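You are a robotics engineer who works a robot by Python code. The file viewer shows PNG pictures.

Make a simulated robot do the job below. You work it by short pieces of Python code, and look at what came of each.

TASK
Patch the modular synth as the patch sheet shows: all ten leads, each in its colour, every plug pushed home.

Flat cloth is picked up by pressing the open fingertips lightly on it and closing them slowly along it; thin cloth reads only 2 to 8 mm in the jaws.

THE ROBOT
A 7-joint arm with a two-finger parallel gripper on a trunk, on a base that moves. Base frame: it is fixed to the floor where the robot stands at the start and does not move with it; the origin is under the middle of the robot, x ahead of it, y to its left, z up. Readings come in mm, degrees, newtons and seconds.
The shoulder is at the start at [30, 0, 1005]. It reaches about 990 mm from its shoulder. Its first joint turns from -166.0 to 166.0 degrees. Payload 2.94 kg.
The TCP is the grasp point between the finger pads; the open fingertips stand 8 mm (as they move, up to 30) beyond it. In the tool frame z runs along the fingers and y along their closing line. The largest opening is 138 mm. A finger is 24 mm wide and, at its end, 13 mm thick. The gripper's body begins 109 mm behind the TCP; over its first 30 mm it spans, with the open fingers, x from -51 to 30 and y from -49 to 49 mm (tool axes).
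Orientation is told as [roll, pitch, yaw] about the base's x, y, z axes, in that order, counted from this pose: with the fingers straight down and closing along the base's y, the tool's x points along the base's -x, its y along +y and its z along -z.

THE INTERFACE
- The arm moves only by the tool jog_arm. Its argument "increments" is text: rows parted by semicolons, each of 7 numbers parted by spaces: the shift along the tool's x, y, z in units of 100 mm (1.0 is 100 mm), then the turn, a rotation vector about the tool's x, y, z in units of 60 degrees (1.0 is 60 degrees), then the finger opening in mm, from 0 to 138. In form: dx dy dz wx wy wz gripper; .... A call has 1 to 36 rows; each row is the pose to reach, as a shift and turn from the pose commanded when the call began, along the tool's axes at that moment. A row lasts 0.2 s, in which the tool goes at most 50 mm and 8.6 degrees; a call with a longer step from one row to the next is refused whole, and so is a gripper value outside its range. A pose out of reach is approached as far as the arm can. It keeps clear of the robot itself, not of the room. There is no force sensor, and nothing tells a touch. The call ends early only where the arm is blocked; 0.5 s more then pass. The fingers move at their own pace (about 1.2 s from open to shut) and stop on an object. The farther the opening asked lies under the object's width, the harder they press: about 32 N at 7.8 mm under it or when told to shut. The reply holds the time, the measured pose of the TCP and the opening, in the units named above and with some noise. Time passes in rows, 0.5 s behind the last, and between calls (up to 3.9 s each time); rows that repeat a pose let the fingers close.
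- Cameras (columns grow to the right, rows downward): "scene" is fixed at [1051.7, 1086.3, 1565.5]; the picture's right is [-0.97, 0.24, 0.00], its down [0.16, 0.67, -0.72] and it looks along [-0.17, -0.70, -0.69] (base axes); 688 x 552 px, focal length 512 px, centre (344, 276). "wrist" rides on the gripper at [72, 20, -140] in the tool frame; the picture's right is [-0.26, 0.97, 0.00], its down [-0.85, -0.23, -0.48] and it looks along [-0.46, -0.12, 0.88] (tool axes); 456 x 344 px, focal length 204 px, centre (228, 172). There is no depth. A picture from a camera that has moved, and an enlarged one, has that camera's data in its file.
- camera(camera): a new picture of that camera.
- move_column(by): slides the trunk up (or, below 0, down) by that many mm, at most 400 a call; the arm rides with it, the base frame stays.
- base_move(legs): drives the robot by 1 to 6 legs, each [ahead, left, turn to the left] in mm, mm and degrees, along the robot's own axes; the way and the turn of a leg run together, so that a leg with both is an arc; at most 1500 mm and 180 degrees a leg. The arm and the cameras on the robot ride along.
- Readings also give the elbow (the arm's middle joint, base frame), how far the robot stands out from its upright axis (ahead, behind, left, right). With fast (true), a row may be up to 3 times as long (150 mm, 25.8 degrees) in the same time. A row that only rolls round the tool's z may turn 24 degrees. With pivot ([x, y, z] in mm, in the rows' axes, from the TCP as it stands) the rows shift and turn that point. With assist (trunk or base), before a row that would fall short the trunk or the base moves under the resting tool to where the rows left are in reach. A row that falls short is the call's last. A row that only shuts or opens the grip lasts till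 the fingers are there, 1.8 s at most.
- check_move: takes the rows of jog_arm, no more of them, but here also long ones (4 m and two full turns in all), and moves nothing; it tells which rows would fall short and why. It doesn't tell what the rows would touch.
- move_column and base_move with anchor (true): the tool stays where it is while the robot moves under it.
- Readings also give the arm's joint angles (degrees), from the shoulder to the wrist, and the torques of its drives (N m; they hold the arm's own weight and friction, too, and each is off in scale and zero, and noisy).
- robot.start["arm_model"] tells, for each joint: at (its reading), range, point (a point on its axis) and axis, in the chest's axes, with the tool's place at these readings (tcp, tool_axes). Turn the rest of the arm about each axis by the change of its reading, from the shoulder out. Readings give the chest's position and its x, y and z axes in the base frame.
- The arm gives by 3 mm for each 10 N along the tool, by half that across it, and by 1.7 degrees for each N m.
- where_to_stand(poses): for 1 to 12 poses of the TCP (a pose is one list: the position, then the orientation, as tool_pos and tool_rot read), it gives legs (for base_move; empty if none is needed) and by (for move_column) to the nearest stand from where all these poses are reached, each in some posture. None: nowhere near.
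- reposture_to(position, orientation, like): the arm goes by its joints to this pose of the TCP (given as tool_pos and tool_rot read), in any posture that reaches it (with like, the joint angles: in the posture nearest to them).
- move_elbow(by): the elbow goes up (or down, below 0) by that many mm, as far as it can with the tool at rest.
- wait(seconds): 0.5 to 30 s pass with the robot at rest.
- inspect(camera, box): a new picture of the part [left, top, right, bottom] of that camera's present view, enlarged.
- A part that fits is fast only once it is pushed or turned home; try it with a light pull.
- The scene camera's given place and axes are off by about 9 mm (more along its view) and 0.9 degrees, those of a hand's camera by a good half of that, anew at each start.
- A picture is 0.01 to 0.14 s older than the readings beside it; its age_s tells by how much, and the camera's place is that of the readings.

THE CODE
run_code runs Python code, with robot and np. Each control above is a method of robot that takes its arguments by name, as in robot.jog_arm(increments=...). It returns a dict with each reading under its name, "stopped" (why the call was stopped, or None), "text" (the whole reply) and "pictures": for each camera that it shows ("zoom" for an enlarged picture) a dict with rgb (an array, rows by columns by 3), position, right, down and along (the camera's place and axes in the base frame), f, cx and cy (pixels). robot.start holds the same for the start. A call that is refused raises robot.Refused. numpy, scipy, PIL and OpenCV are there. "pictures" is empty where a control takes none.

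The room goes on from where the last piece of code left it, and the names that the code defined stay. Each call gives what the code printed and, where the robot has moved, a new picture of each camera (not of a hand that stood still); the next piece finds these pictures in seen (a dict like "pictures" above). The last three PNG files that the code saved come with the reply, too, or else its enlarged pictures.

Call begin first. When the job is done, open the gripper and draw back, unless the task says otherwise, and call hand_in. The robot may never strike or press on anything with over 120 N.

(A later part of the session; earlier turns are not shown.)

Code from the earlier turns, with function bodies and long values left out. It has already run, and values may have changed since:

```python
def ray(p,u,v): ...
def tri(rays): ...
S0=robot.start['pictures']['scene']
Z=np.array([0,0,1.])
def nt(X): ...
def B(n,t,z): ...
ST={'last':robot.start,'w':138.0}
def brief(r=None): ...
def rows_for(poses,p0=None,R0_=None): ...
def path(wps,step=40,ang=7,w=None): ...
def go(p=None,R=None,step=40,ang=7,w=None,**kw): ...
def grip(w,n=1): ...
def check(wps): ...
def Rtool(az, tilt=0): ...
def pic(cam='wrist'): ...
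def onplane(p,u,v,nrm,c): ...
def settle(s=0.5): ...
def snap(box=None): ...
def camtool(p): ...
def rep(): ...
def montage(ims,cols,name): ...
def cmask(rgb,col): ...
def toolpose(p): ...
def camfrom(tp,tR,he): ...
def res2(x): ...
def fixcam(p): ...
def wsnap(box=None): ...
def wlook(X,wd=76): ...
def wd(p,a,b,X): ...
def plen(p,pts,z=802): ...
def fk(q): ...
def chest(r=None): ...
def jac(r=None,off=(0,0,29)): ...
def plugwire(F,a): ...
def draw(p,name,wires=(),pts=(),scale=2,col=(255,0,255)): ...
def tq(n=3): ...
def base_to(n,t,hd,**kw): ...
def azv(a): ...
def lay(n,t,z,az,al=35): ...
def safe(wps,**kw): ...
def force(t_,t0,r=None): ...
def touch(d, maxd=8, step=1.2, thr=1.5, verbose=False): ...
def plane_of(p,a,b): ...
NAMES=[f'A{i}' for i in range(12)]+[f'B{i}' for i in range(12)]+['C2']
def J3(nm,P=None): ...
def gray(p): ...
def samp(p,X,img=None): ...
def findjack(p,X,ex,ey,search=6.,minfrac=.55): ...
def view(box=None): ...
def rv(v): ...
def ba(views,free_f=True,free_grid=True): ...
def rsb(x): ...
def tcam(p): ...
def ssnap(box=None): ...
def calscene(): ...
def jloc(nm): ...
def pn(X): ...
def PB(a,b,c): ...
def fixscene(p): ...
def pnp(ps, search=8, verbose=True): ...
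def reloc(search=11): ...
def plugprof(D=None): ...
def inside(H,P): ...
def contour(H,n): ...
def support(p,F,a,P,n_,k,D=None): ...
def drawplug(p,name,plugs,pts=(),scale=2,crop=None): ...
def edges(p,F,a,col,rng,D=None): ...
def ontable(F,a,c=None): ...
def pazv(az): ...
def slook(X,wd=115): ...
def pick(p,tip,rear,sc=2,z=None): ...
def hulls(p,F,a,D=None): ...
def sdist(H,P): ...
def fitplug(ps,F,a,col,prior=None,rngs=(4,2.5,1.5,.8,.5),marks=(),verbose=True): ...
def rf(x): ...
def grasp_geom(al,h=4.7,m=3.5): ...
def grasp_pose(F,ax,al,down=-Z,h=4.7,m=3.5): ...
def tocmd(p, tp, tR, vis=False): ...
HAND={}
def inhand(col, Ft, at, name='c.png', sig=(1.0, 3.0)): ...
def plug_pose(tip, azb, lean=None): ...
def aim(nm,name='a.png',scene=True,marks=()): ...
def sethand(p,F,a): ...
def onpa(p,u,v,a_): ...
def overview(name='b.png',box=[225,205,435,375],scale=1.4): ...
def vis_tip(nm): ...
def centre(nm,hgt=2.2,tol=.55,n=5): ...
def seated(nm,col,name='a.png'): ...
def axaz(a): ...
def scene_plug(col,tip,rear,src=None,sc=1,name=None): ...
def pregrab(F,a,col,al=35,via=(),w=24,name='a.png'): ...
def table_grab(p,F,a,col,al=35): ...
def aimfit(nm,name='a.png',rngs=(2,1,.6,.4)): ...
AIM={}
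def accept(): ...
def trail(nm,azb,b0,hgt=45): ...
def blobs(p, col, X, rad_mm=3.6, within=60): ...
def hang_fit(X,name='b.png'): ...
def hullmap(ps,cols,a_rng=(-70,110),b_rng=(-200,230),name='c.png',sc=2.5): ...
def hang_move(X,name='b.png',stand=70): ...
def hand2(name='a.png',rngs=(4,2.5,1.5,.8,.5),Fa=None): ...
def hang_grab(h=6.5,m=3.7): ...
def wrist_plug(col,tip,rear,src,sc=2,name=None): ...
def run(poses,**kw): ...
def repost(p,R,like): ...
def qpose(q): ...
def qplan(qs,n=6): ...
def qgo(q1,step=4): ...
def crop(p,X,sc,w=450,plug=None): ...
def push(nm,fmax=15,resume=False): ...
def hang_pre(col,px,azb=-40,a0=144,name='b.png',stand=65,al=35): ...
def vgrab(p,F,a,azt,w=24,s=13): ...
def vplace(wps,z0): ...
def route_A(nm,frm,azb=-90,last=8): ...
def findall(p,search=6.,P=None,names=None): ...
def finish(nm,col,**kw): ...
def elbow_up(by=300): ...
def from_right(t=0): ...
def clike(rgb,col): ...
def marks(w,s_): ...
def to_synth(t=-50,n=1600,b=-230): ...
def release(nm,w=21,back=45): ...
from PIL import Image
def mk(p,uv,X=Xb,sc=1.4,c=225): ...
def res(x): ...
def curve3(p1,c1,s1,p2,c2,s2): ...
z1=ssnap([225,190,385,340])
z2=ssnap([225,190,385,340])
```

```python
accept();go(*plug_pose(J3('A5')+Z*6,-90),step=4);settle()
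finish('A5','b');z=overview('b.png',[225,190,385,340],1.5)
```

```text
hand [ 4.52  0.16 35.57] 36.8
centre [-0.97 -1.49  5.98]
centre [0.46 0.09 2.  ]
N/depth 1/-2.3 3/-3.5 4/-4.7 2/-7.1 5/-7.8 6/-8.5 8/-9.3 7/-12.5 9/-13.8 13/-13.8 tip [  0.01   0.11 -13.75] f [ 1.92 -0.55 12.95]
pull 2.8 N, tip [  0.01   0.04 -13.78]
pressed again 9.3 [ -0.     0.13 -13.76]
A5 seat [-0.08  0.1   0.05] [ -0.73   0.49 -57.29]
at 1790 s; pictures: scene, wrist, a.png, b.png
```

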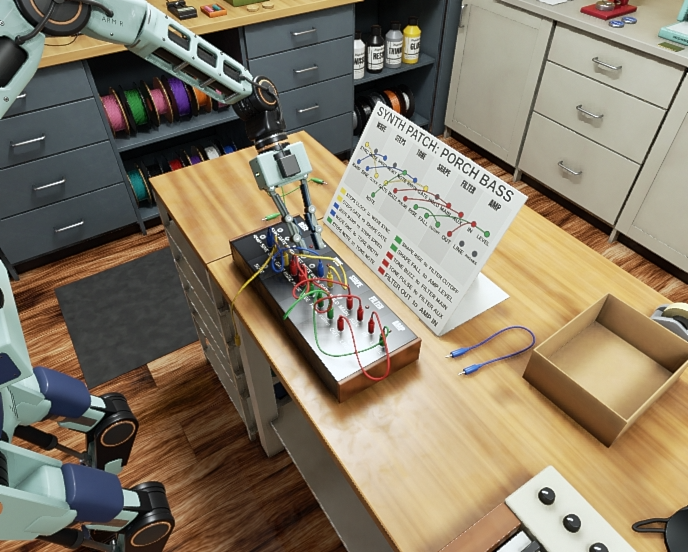

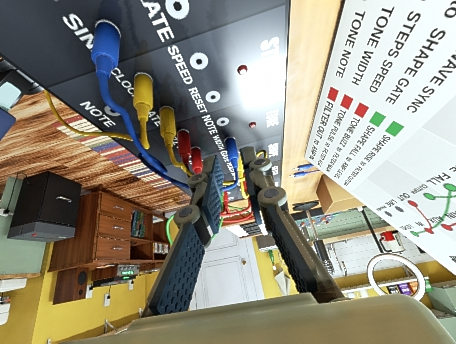

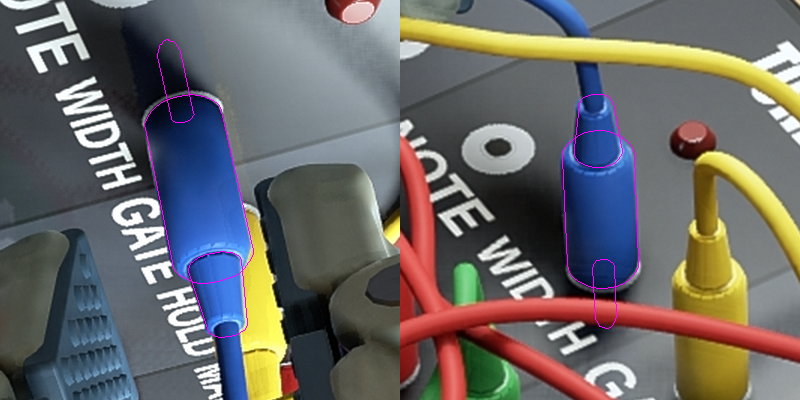

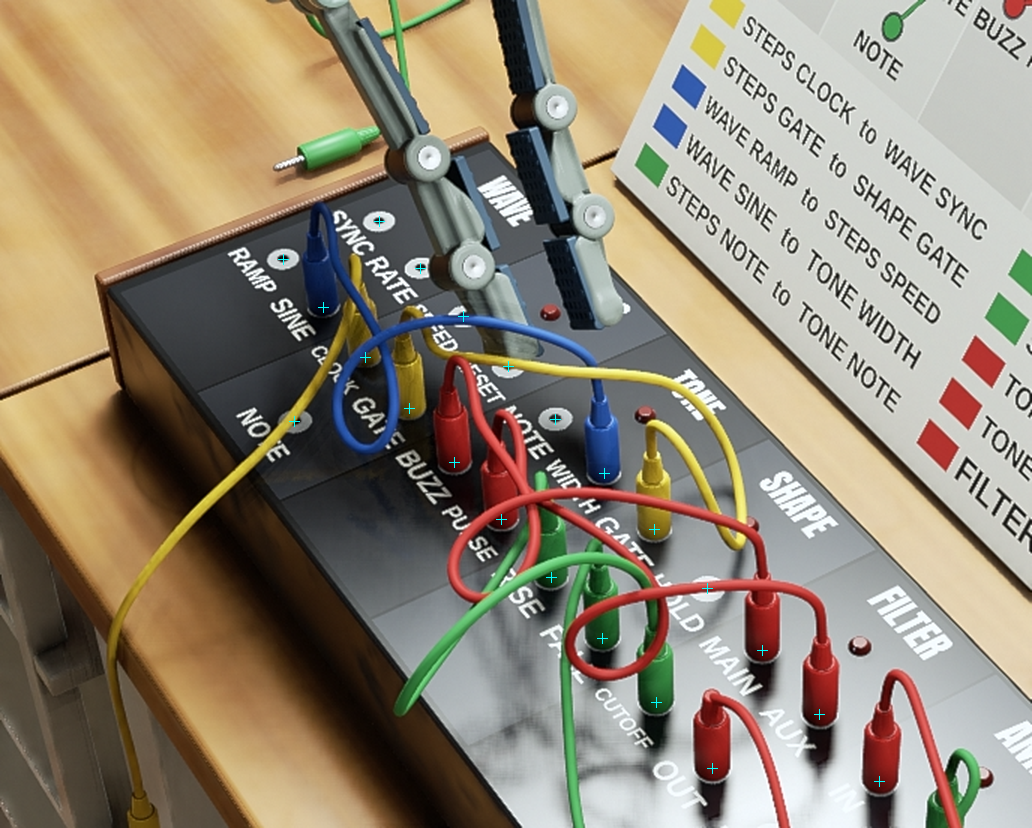

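```python
safe([(ST['p']-ST['R'][:,2]*50,None),(PB(10,-200,170),Rtool(100,20))],step=20,ang=5,w=30);settle(1);reloc()
Fg,ag=scene_plug('g',(262.5,220),(281,214),name='c.png');print(nt(Fg),axaz(ag))
p=wsnap();draw(p,'a.png',pts=[Fg,Fg-ag*36],scale=2)
z=ssnap([190,130,370,270]);draw(z,'b.png',pts=[Fg,Fg-ag*36],scale=1.4)
```

```text
pnp n 6 shift [-0.83 -0.17  0.39] turn [-0.03 -0.05 -0.1 ] med res 0.41
panel [1015.11   69.17  857.59] -0.3980000898988582
fit F [ -39.86 -302.04  -51.45] a [100.  -2.   0.] edges [71] med 0.13
[ 973.15 -232.59  806.14] -1.5188933475681599
at 1794 s; pictures: scene, wrist, c.png, a.png, b.png
```

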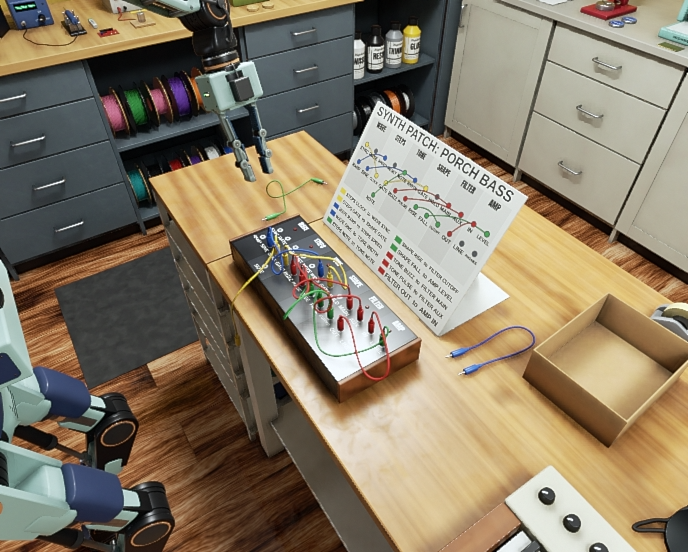

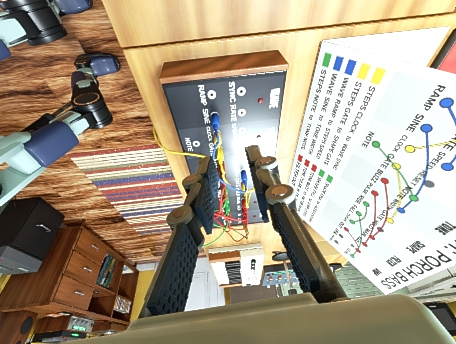

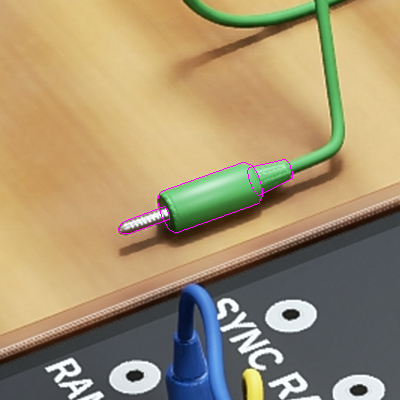

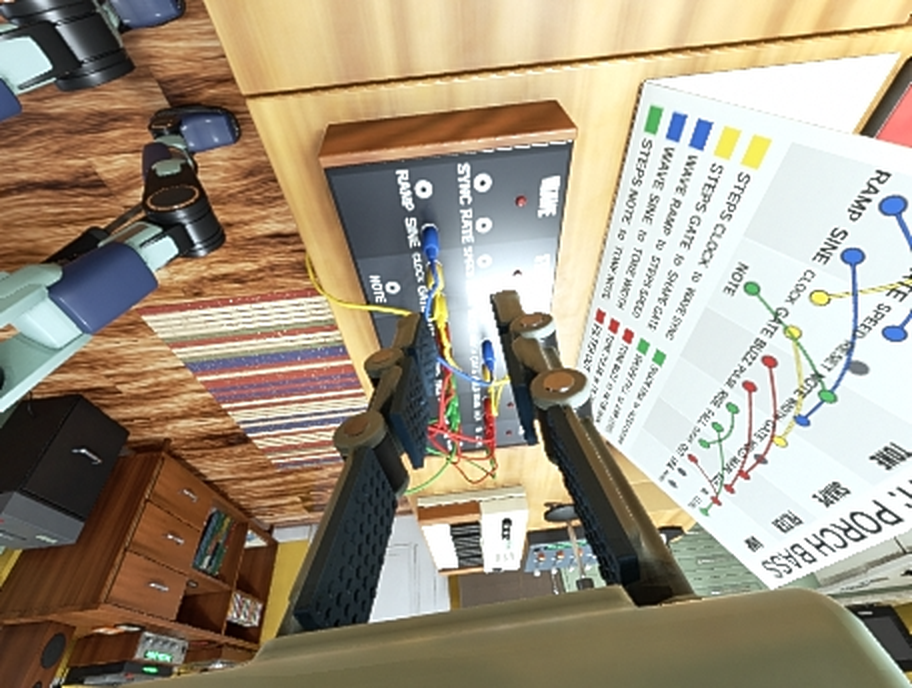

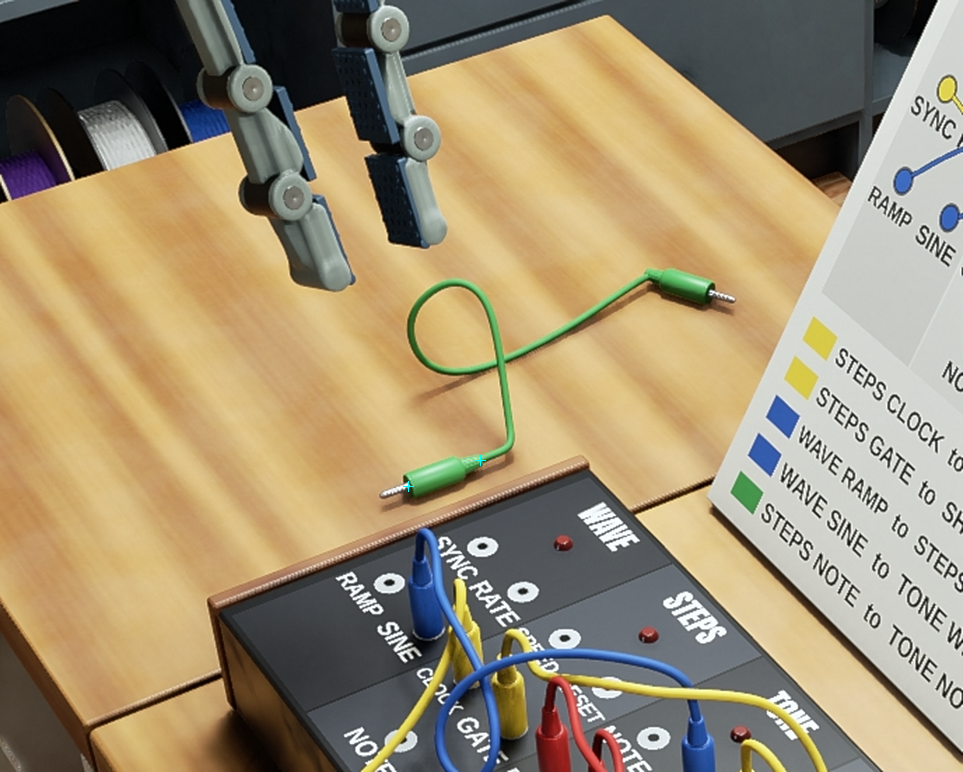

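```python
F,a=scene_plug('g',(327.4,185.7),(311.4,181.2),name='c.png');print(nt(F),axaz(a))
safe([(B(1090,-180,1080),Rtool(120,0))],step=20,ang=5)
base_to(1500,-200,180,anchor=True);settle(1);reloc();elbow_up()
gp,gR=grasp_pose(F,a*[1,1,0],35);az=axaz(a)+180
via=[(B(950,-330,1060),Rtool(180,0)),(B(850,-350,1030),Rtool(240,0)),(B(800,-350,980),Rtool(az,-15))]
print(check(via+[(gp+Z*90,gR),(gp,gR)]))
```

```text
fit F [-232.05 -358.13  -51.45] a [-46.6  88.5   0. ] edges [69] med 0.19
[ 780.58 -287.34  806.14] 117.34611904844125
base [1503.13 -199.93    0.  ] -180.3 None [467.0, 283.0, 283.0, 283.0] chest [1482.0, 307.9, 1161.4]
pnp n 3 shift [ 2.16 -1.03  1.08] turn [-0.04 -0.02  0.21] med res 0.28
panel [1013.87   70.48  856.51] -0.6053262010789506
elbow [1401.11 -201.54 1516.1 ] [-0.2, 5.7, -2.7, 117.6, 0.2, 56.5, 57.2]
every row is in reach
at 1803 s; pictures: scene, wrist, c.png
```

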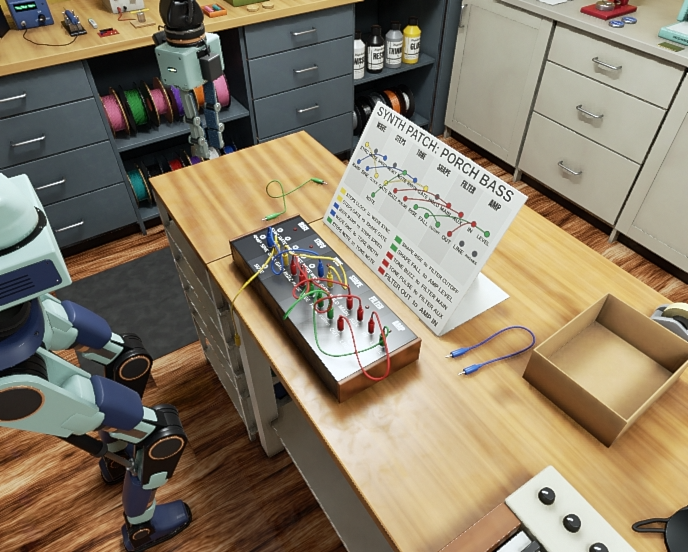

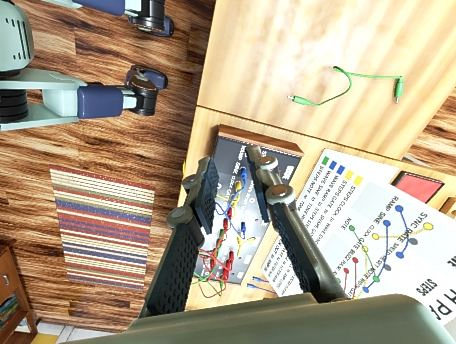

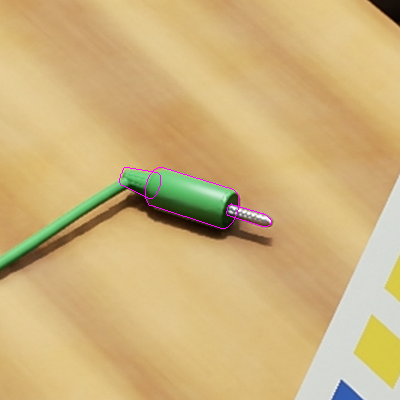

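```python
G=pregrab(F,a,'g',via=via);print(nt(ST['last']['elbow']))
```

```text
t 1812.9 ntz [ 795.88 -314.62  859.5 ] rot [-0.3, 54.9, -43.4] w 23.5 q [-28.7, 76.3, 0.3, 52.6, -61.0, 69.7, -55.8] stop None
fit F [-230.36 -359.65  -51.45] a [-47.8  87.8  -0. ] edges [73] med 0.24
[1157.19 -369.13 1210.1 ]
at 1813 s; pictures: scene, wrist, a.png
```

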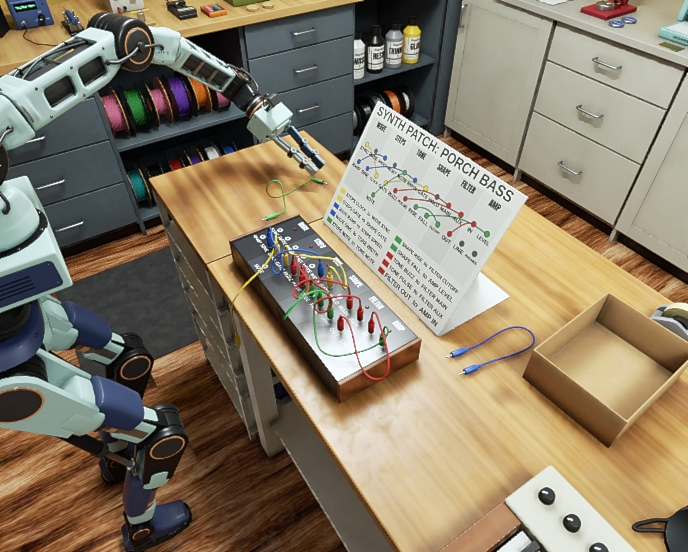

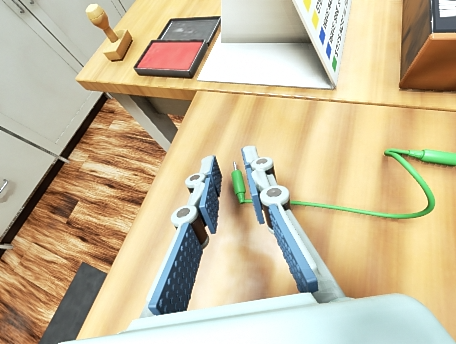

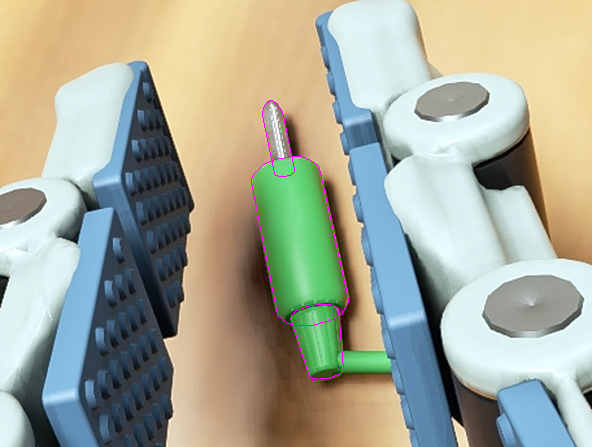

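```python
table_grab(*G,'g');brief()
p=snap([195,135,271,192]);drawplug(tcam(p),'a.png',[(HAND['F'],HAND['a'])],scale=1.5)
```

```text
touch after 3.6 3.8
width 12.1
in hand F [ 0.85  0.36 37.92] alpha 34.8 ay -0.1 nominal [ 0.96  0.45 37.92]
t 1822.3 ntz [ 793.55 -316.14  857.8 ] rot [0.4, 55.2, -42.4] w 12.1 q [-29.1, 77.0, -0.2, 51.8, -60.8, 69.7, -56.5] stop None
at 1822 s; pictures: scene, wrist, a.png
```

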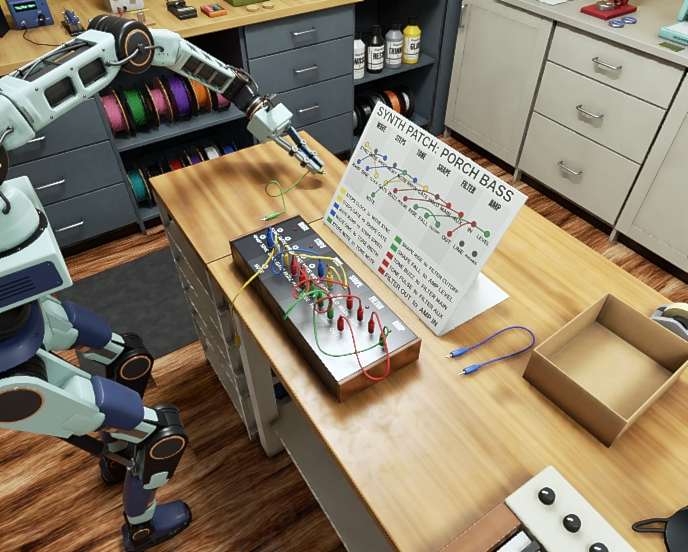

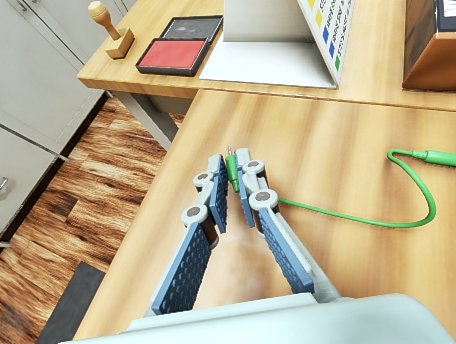

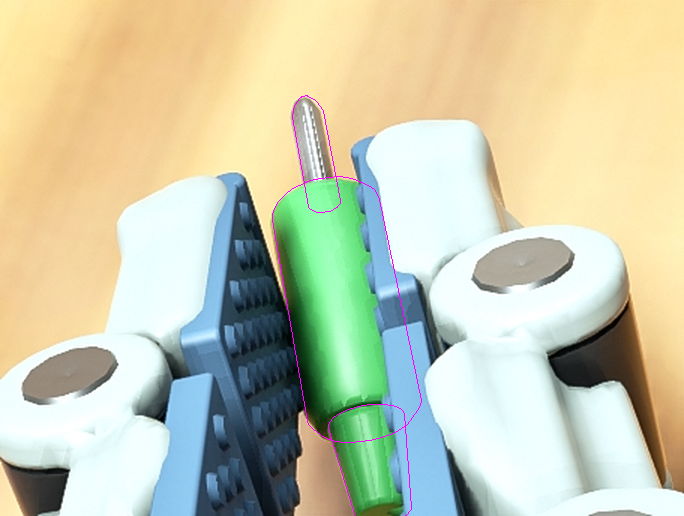

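```python
p0=ST['p'].copy()
safe([(B(830,-350,980),None),(B(940,-350,1150),Rtool(az,-25)),(B(1000,-350,1210),Rtool(240,-15))],step=15,ang=4);settle();z1=ssnap([150,20,370,270])
safe([(B(1020,-350,1215),Rtool(170,-10)),(B(1030,-350,1215),Rtool(100,-10))],step=15,ang=5);settle(1);brief();elbow_up();z2=ssnap([150,20,370,270]);montage([z1,z2],2,'a.png')
```

```text
t 1842.2 ntz [1030.71 -350.78 1215.3 ] rot [0.1, 9.9, 119.6] w 12.1 q [-22.0, 12.3, -10.6, 87.4, 12.3, 80.6, 89.2] stop None
elbow [1362.36 -233.9  1505.1 ] [-22.1, 12.3, -10.6, 87.4, 12.3, 80.6, 89.2]
at 1845 s; pictures: scene, wrist, a.png
```

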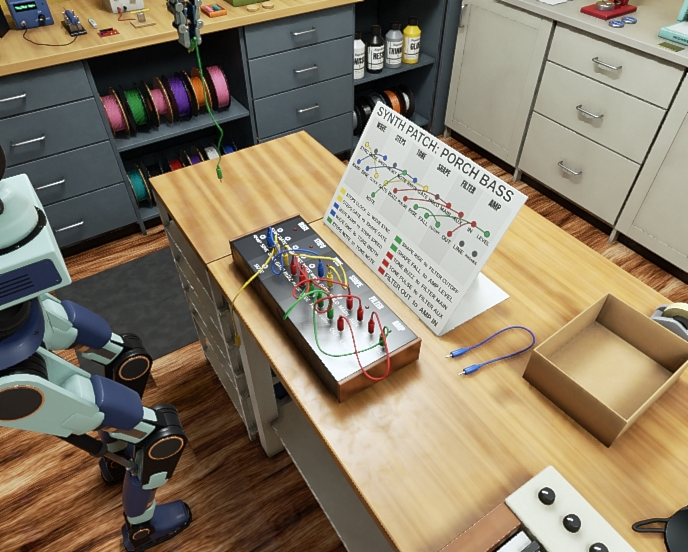

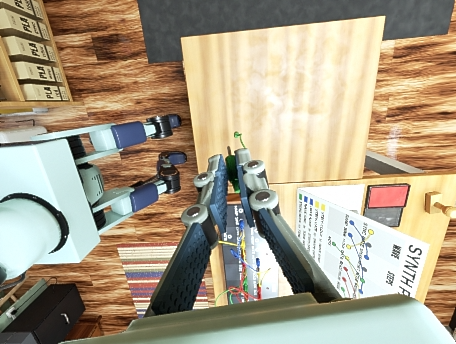

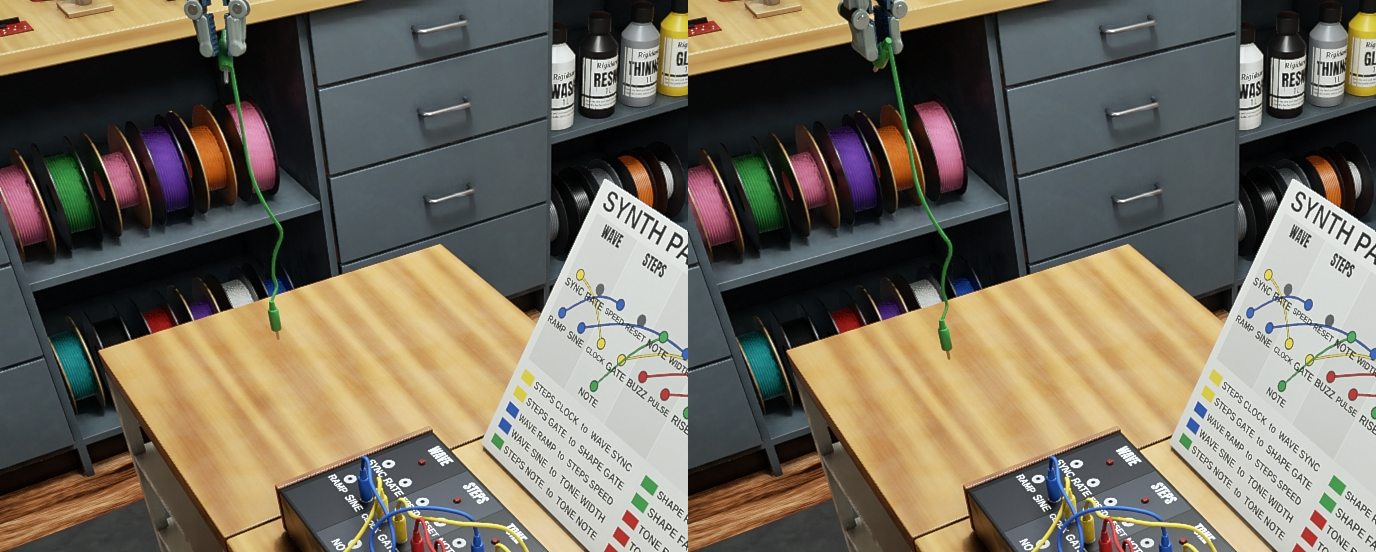

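```python
to_synth(t=-40,n=1610,b=-240);elbow_up()
safe([(PB(195,-230,344),None),plug_pose(PB(200,-215,280),280)],step=20,ang=5);settle(1.5);brief()
z1=ssnap([205,200,345,360]);draw(z1,'a.png',pts=[J3('C2')],scale=1.5)
z2=wsnap([220,0,380,120]);draw(z2,'b.png',pts=[J3('C2')],scale=2)
```

```text
base [1661.31 -201.14    0.  ] -180.5 None [460.0, 283.0, 283.0, 283.0] chest [1630.8, 361.1, 1162.4]
base [1657.45  -41.71    0.  ] -180.6 None [460.0, 283.0, 283.0, 283.0] chest [1576.6, 511.4, 1161.3]
base [1609.88  -40.12    0.  ] -180.3 None [492.0, 283.0, 283.0, 283.0] chest [1531.7, 495.7, 1162.7]
pnp n 7 shift [-1.61  1.34 -1.06] turn [-0.05 -0.02 -0.15] med res 0.41
panel [1014.85   68.74  857.57] -0.4523560620810755
t 1864.6 ntz [1161.2 -170.8 1201.7] rot [0.1, -15.1, 119.2] w 12.1 q [-32.4, 11.0, -6.7, 92.0, -13.5, 81.4, 108.1] stop None
elbow [1490.17  -91.04 1507.5 ] [-32.4, 11.0, -6.7, 92.0, -13.5, 81.4, 108.1]
t 1872.2 ntz [1219.7  -169.35 1184.  ] rot [0.4, -34.8, 118.6] w 12.1 q [-41.8, 10.7, -1.3, 102.0, -29.5, 87.1, 127.4] stop None
at 1874 s; pictures: scene, wrist, a.png, b.png
```

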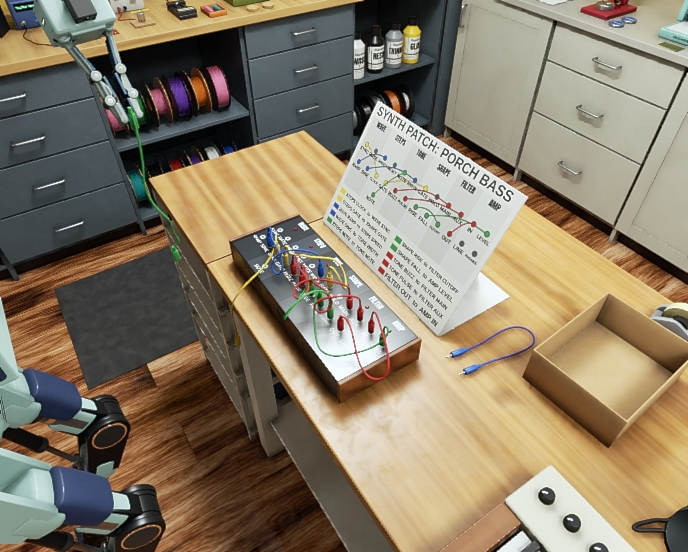

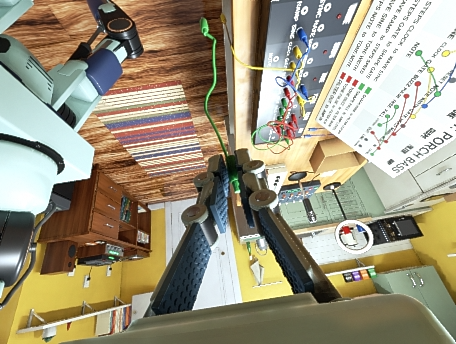

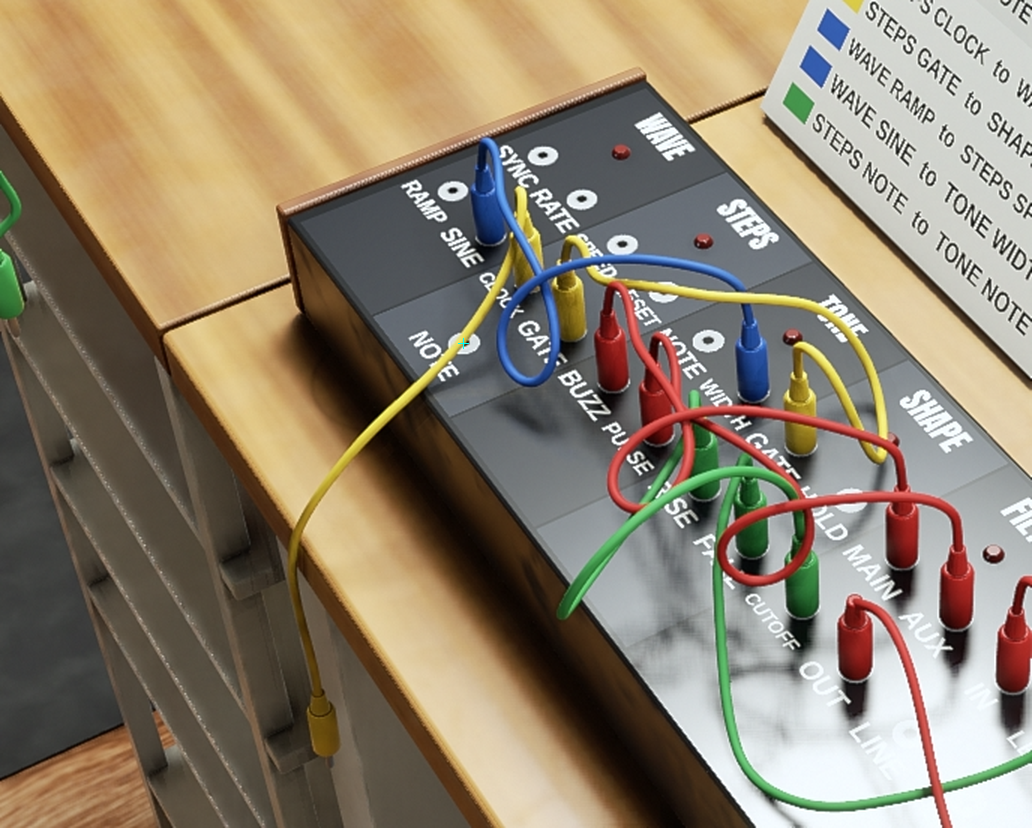

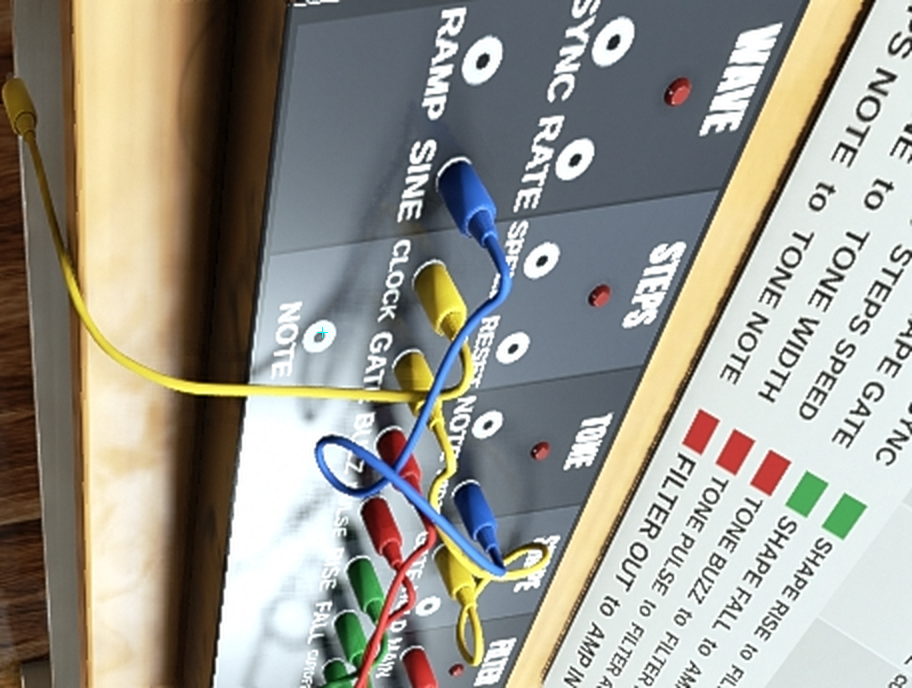

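```python
curve3(z2,[(420,398),(350,396),(280,393),(200,390)],2,z1,[(520,200),(515,255),(490,305),(460,340),(430,378),(380,420),(330,475)],1.5)
azb=280
safe([plug_pose(PB(195,-215,70),azb),plug_pose(PB(100,-160,60),azb),plug_pose(PB(60,-125,45),azb),plug_pose(PB(59,-122,12),azb)],step=15)
go(*plug_pose(J3('C2')+Z*8,azb),step=5);settle(1);brief();aimfit('C2');z=ssnap([180,190,340,390]);draw(z,'b.png',pts=[J3('C2')],scale=1.3)
```

```text
(420, 398) [ 33. -99.  41.] [0.1, 0.1]
(350, 396) [ 53. -91.  23.] [0.0, 0.0]
(280, 393) [ 76. -86.  10.] [0.0, 0.0]
(200, 390) [104. -84.  -2.] [0.1, 0.1]
t 1885.4 ntz [1078.36  -52.89  911.4 ] rot [0.3, -34.8, 118.7] w 12.1 q [-27.4, 43.8, -10.1, 101.4, -38.1, 48.4, 129.0] stop None
pnp n 8 shift [-0.65 -1.5  -0.69] turn [-0.05  0.01  0.04] med res 0.19
by hand model: tip [0.92 0.14 7.65] axis [ -0.23   0.01 -57.3 ]
fit F [  60.41 -100.8    21.01] a [   2.1   -0.3 -100. ] edges [33, 64] med 0.72
tip [1.64 1.15 7.22]
at 1886 s; pictures: scene, wrist, a.png, b.png
```

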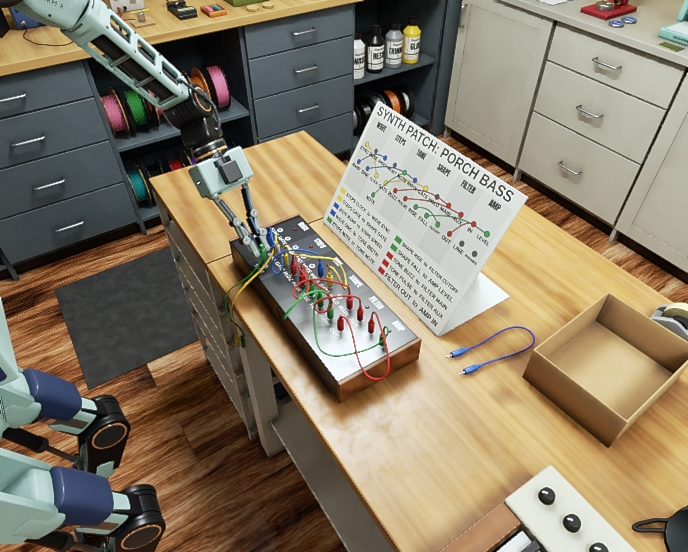

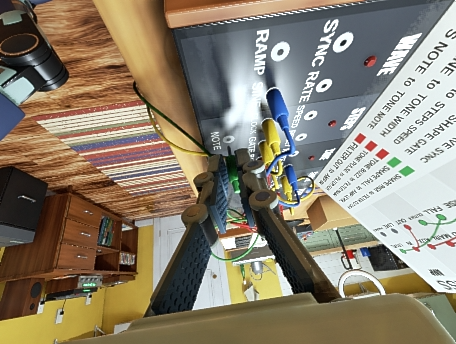

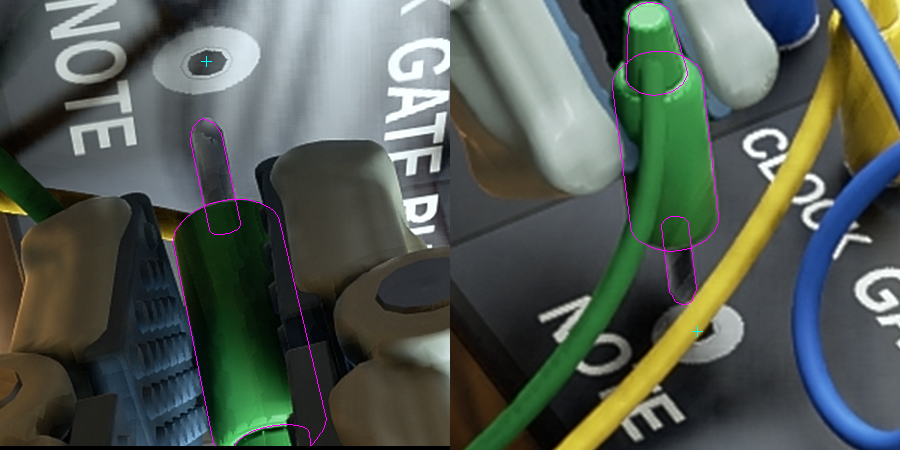

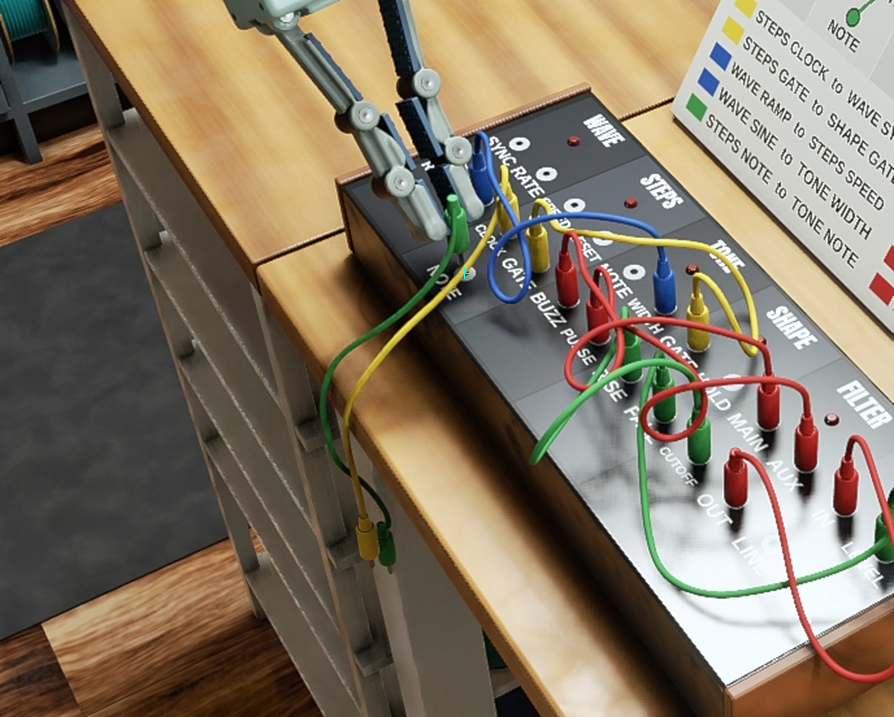

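```python
im=Image.fromarray(S0['rgb']).crop((190,130,370,270)).resize((1080,840),Image.LANCZOS);im.save('a.png')
Fh=AIM['F'];ah=AIM['a']
p1=slook(Fh-ah*25,) ;p2=wlook(Fh-ah*30,70)
montage([draw(p1,None,scale=1.3),draw(p2,None,scale=2)],2,'b.png')
```

```text
at 1886 s; pictures: a.png, b.png
```

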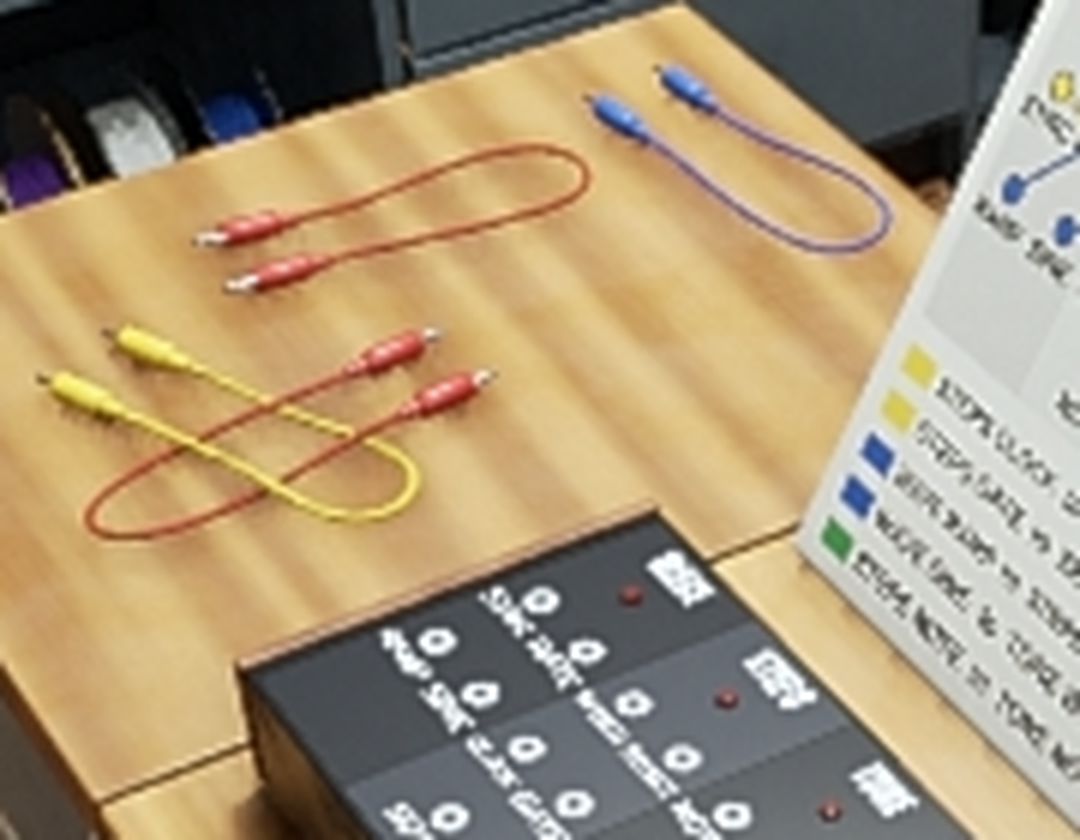

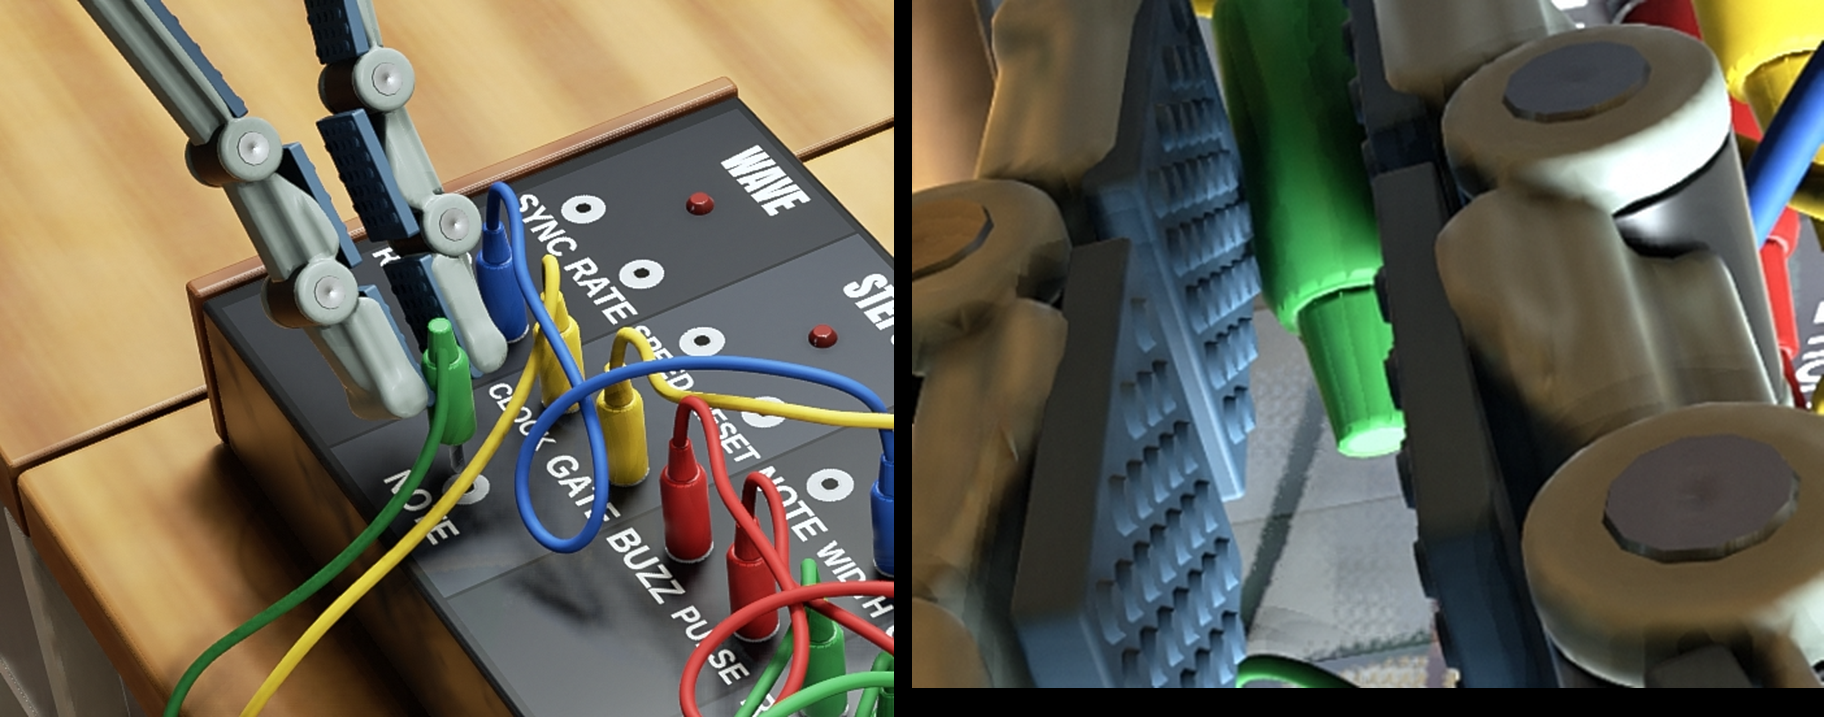

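```python
Image.fromarray(S0['rgb']).resize((1376,1104),Image.LANCZOS).save('a.png')
import os,glob,time
print([(f,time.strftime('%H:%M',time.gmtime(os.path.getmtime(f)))) for f in glob.glob('*.png')])
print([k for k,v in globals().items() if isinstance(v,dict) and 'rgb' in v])
```

```text
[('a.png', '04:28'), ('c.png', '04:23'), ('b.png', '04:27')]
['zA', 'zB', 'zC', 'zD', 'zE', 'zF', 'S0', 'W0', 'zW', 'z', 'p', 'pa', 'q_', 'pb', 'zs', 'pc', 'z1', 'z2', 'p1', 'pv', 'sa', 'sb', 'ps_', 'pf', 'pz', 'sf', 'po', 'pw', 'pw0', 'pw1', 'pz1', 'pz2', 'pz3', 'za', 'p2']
at 1886 s; pictures: a.png
```

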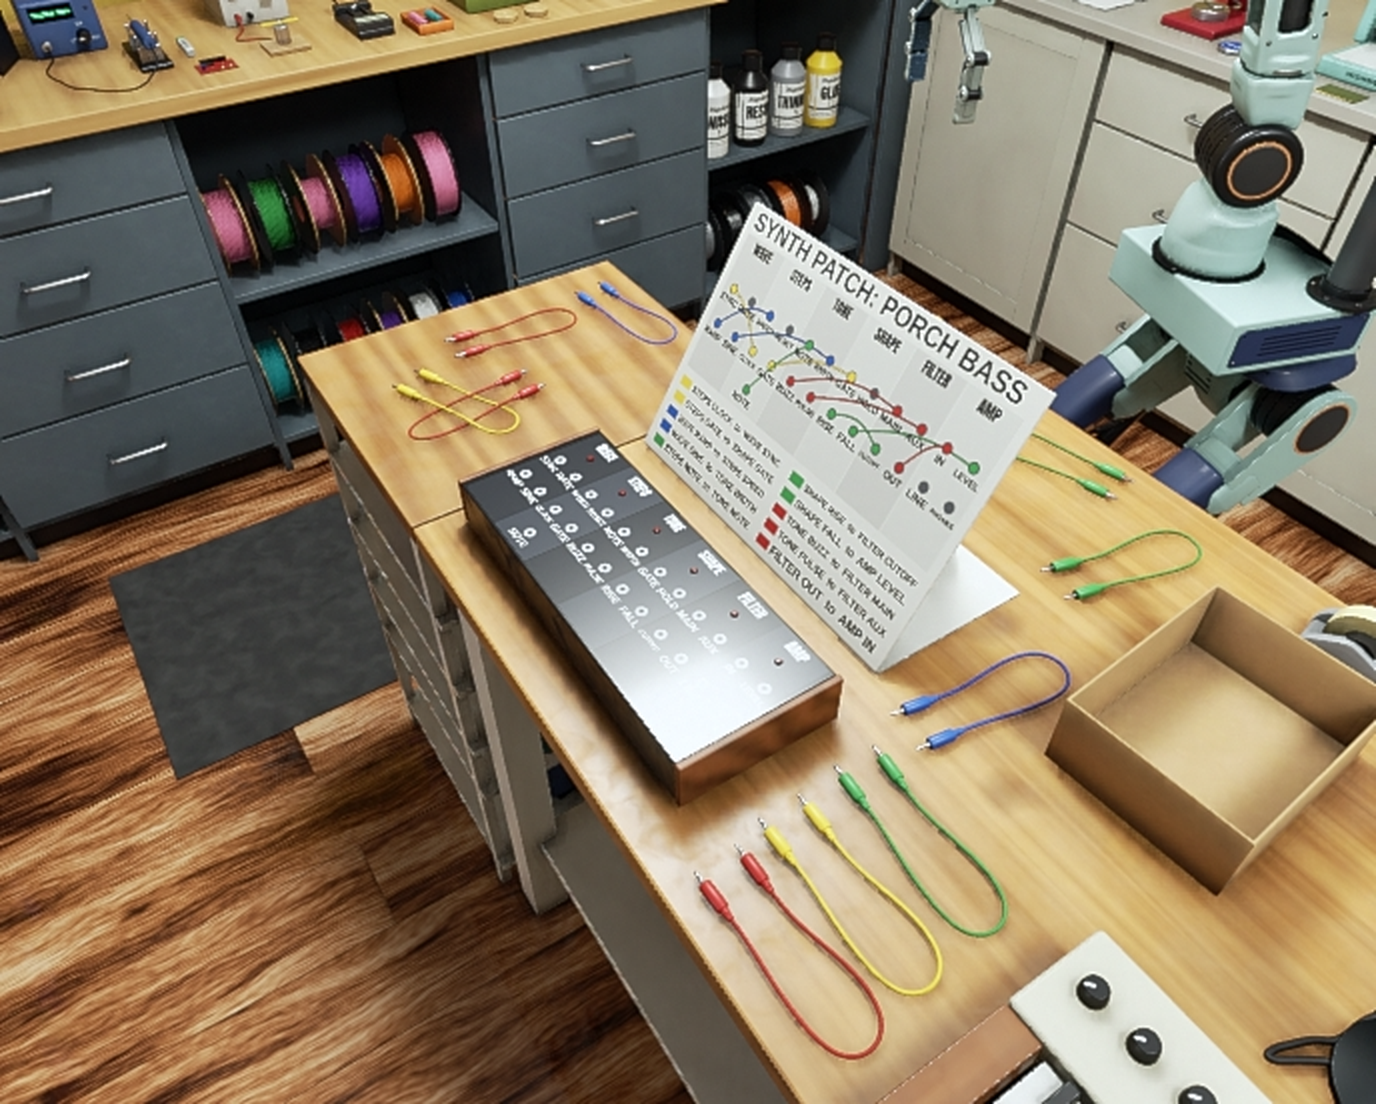

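```python
accept();finish('C2','g');z=ssnap([180,190,340,390]);draw(z,'b.png',pts=[J3('C2')],scale=1.3)
```

```text
hand [ 0.29 -0.2  38.83] 35.2
centre [1.64 1.15 7.2 ]
centre [ 0.88 -0.2   2.18]
centre [-0.57 -0.4   2.03]
centre [ 0.9  -0.21  2.14]
centre [-0.56 -0.4   1.89]
N/depth -0/-2.3 1/-3.1 3/-4.3 2/-6.5 3/-7.4 6/-8.5 8/-9.4 7/-12.1 7/-14.0 12/-14.0 14/-14.0 tip [  0.29   0.33 -13.98] f [ 1.28 -0.43 13.6 ]
pull 6.2 N, tip [  0.42   0.16 -13.9 ]
pressed again 11.2 [  0.47   0.15 -13.94]
C2 seat [ 0.03  0.43 -0.1 ] [  0.83   3.13 -57.21]
at 1931 s; pictures: scene, wrist, a.png, b.png
```

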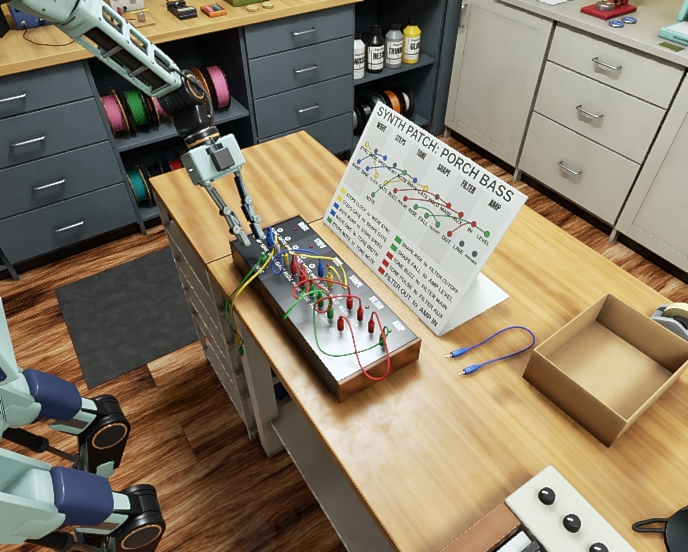

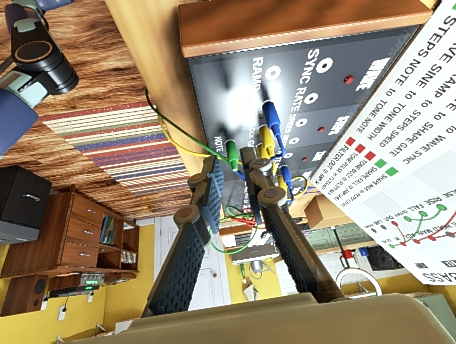

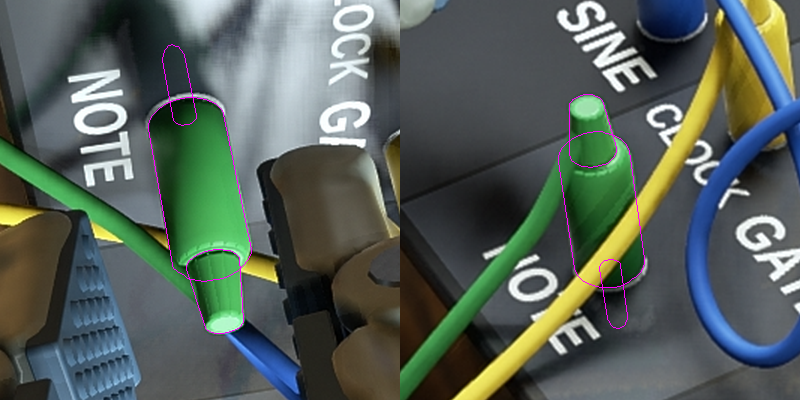

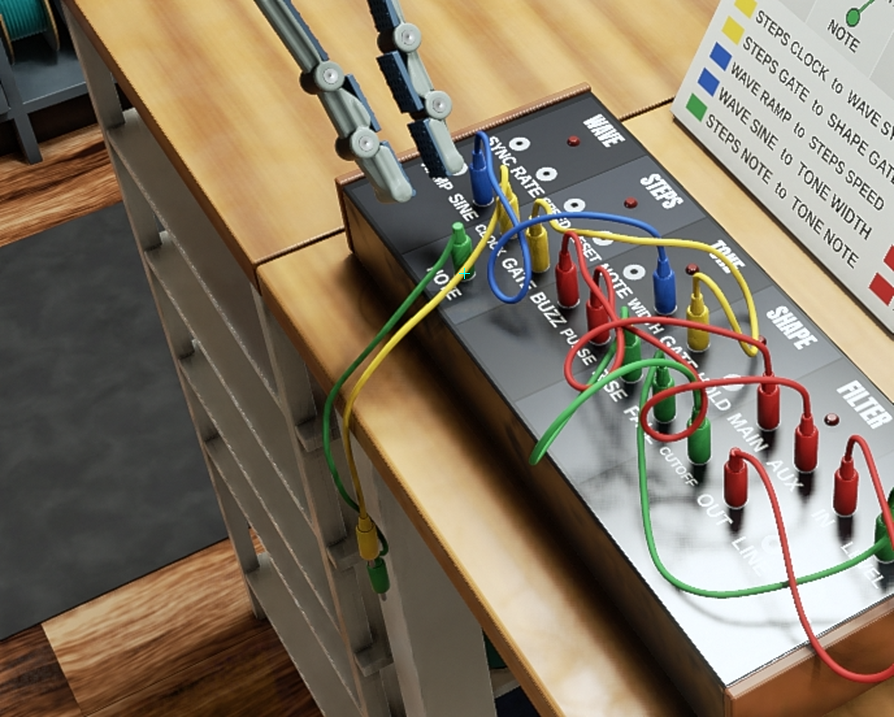

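```python
safe([(ST['p']+Z*40,None),(PB(205,-170,110),Rtool(100,35))],step=25,w=40);settle()
base_to(1625,40,180,anchor=True);reloc();elbow_up();pw0=wsnap([190,0,290,75])
sf=ssnap([205,290,285,370])
montage([draw(pw0,None,scale=1.5),draw(sf,None,scale=1)],2,'a.png')
```

```text
base [1625.44   36.89    0.  ] -180.20000000000002 None [443.0, 283.0, 357.0, 283.0] chest [1520.0, 575.7, 1162.6]
pnp n 5 shift [-0.7  -1.56 -1.04] turn [-0.03 -0.02 -0.02] med res 0.37
panel [1015.53   70.24  858.62] -0.4366287481861036
elbow [1432.02 -105.34 1450.6 ] [-43.4, 31.7, -3.2, 111.4, -32.7, 60.6, 142.4]
at 1938 s; pictures: scene, wrist, a.png
```

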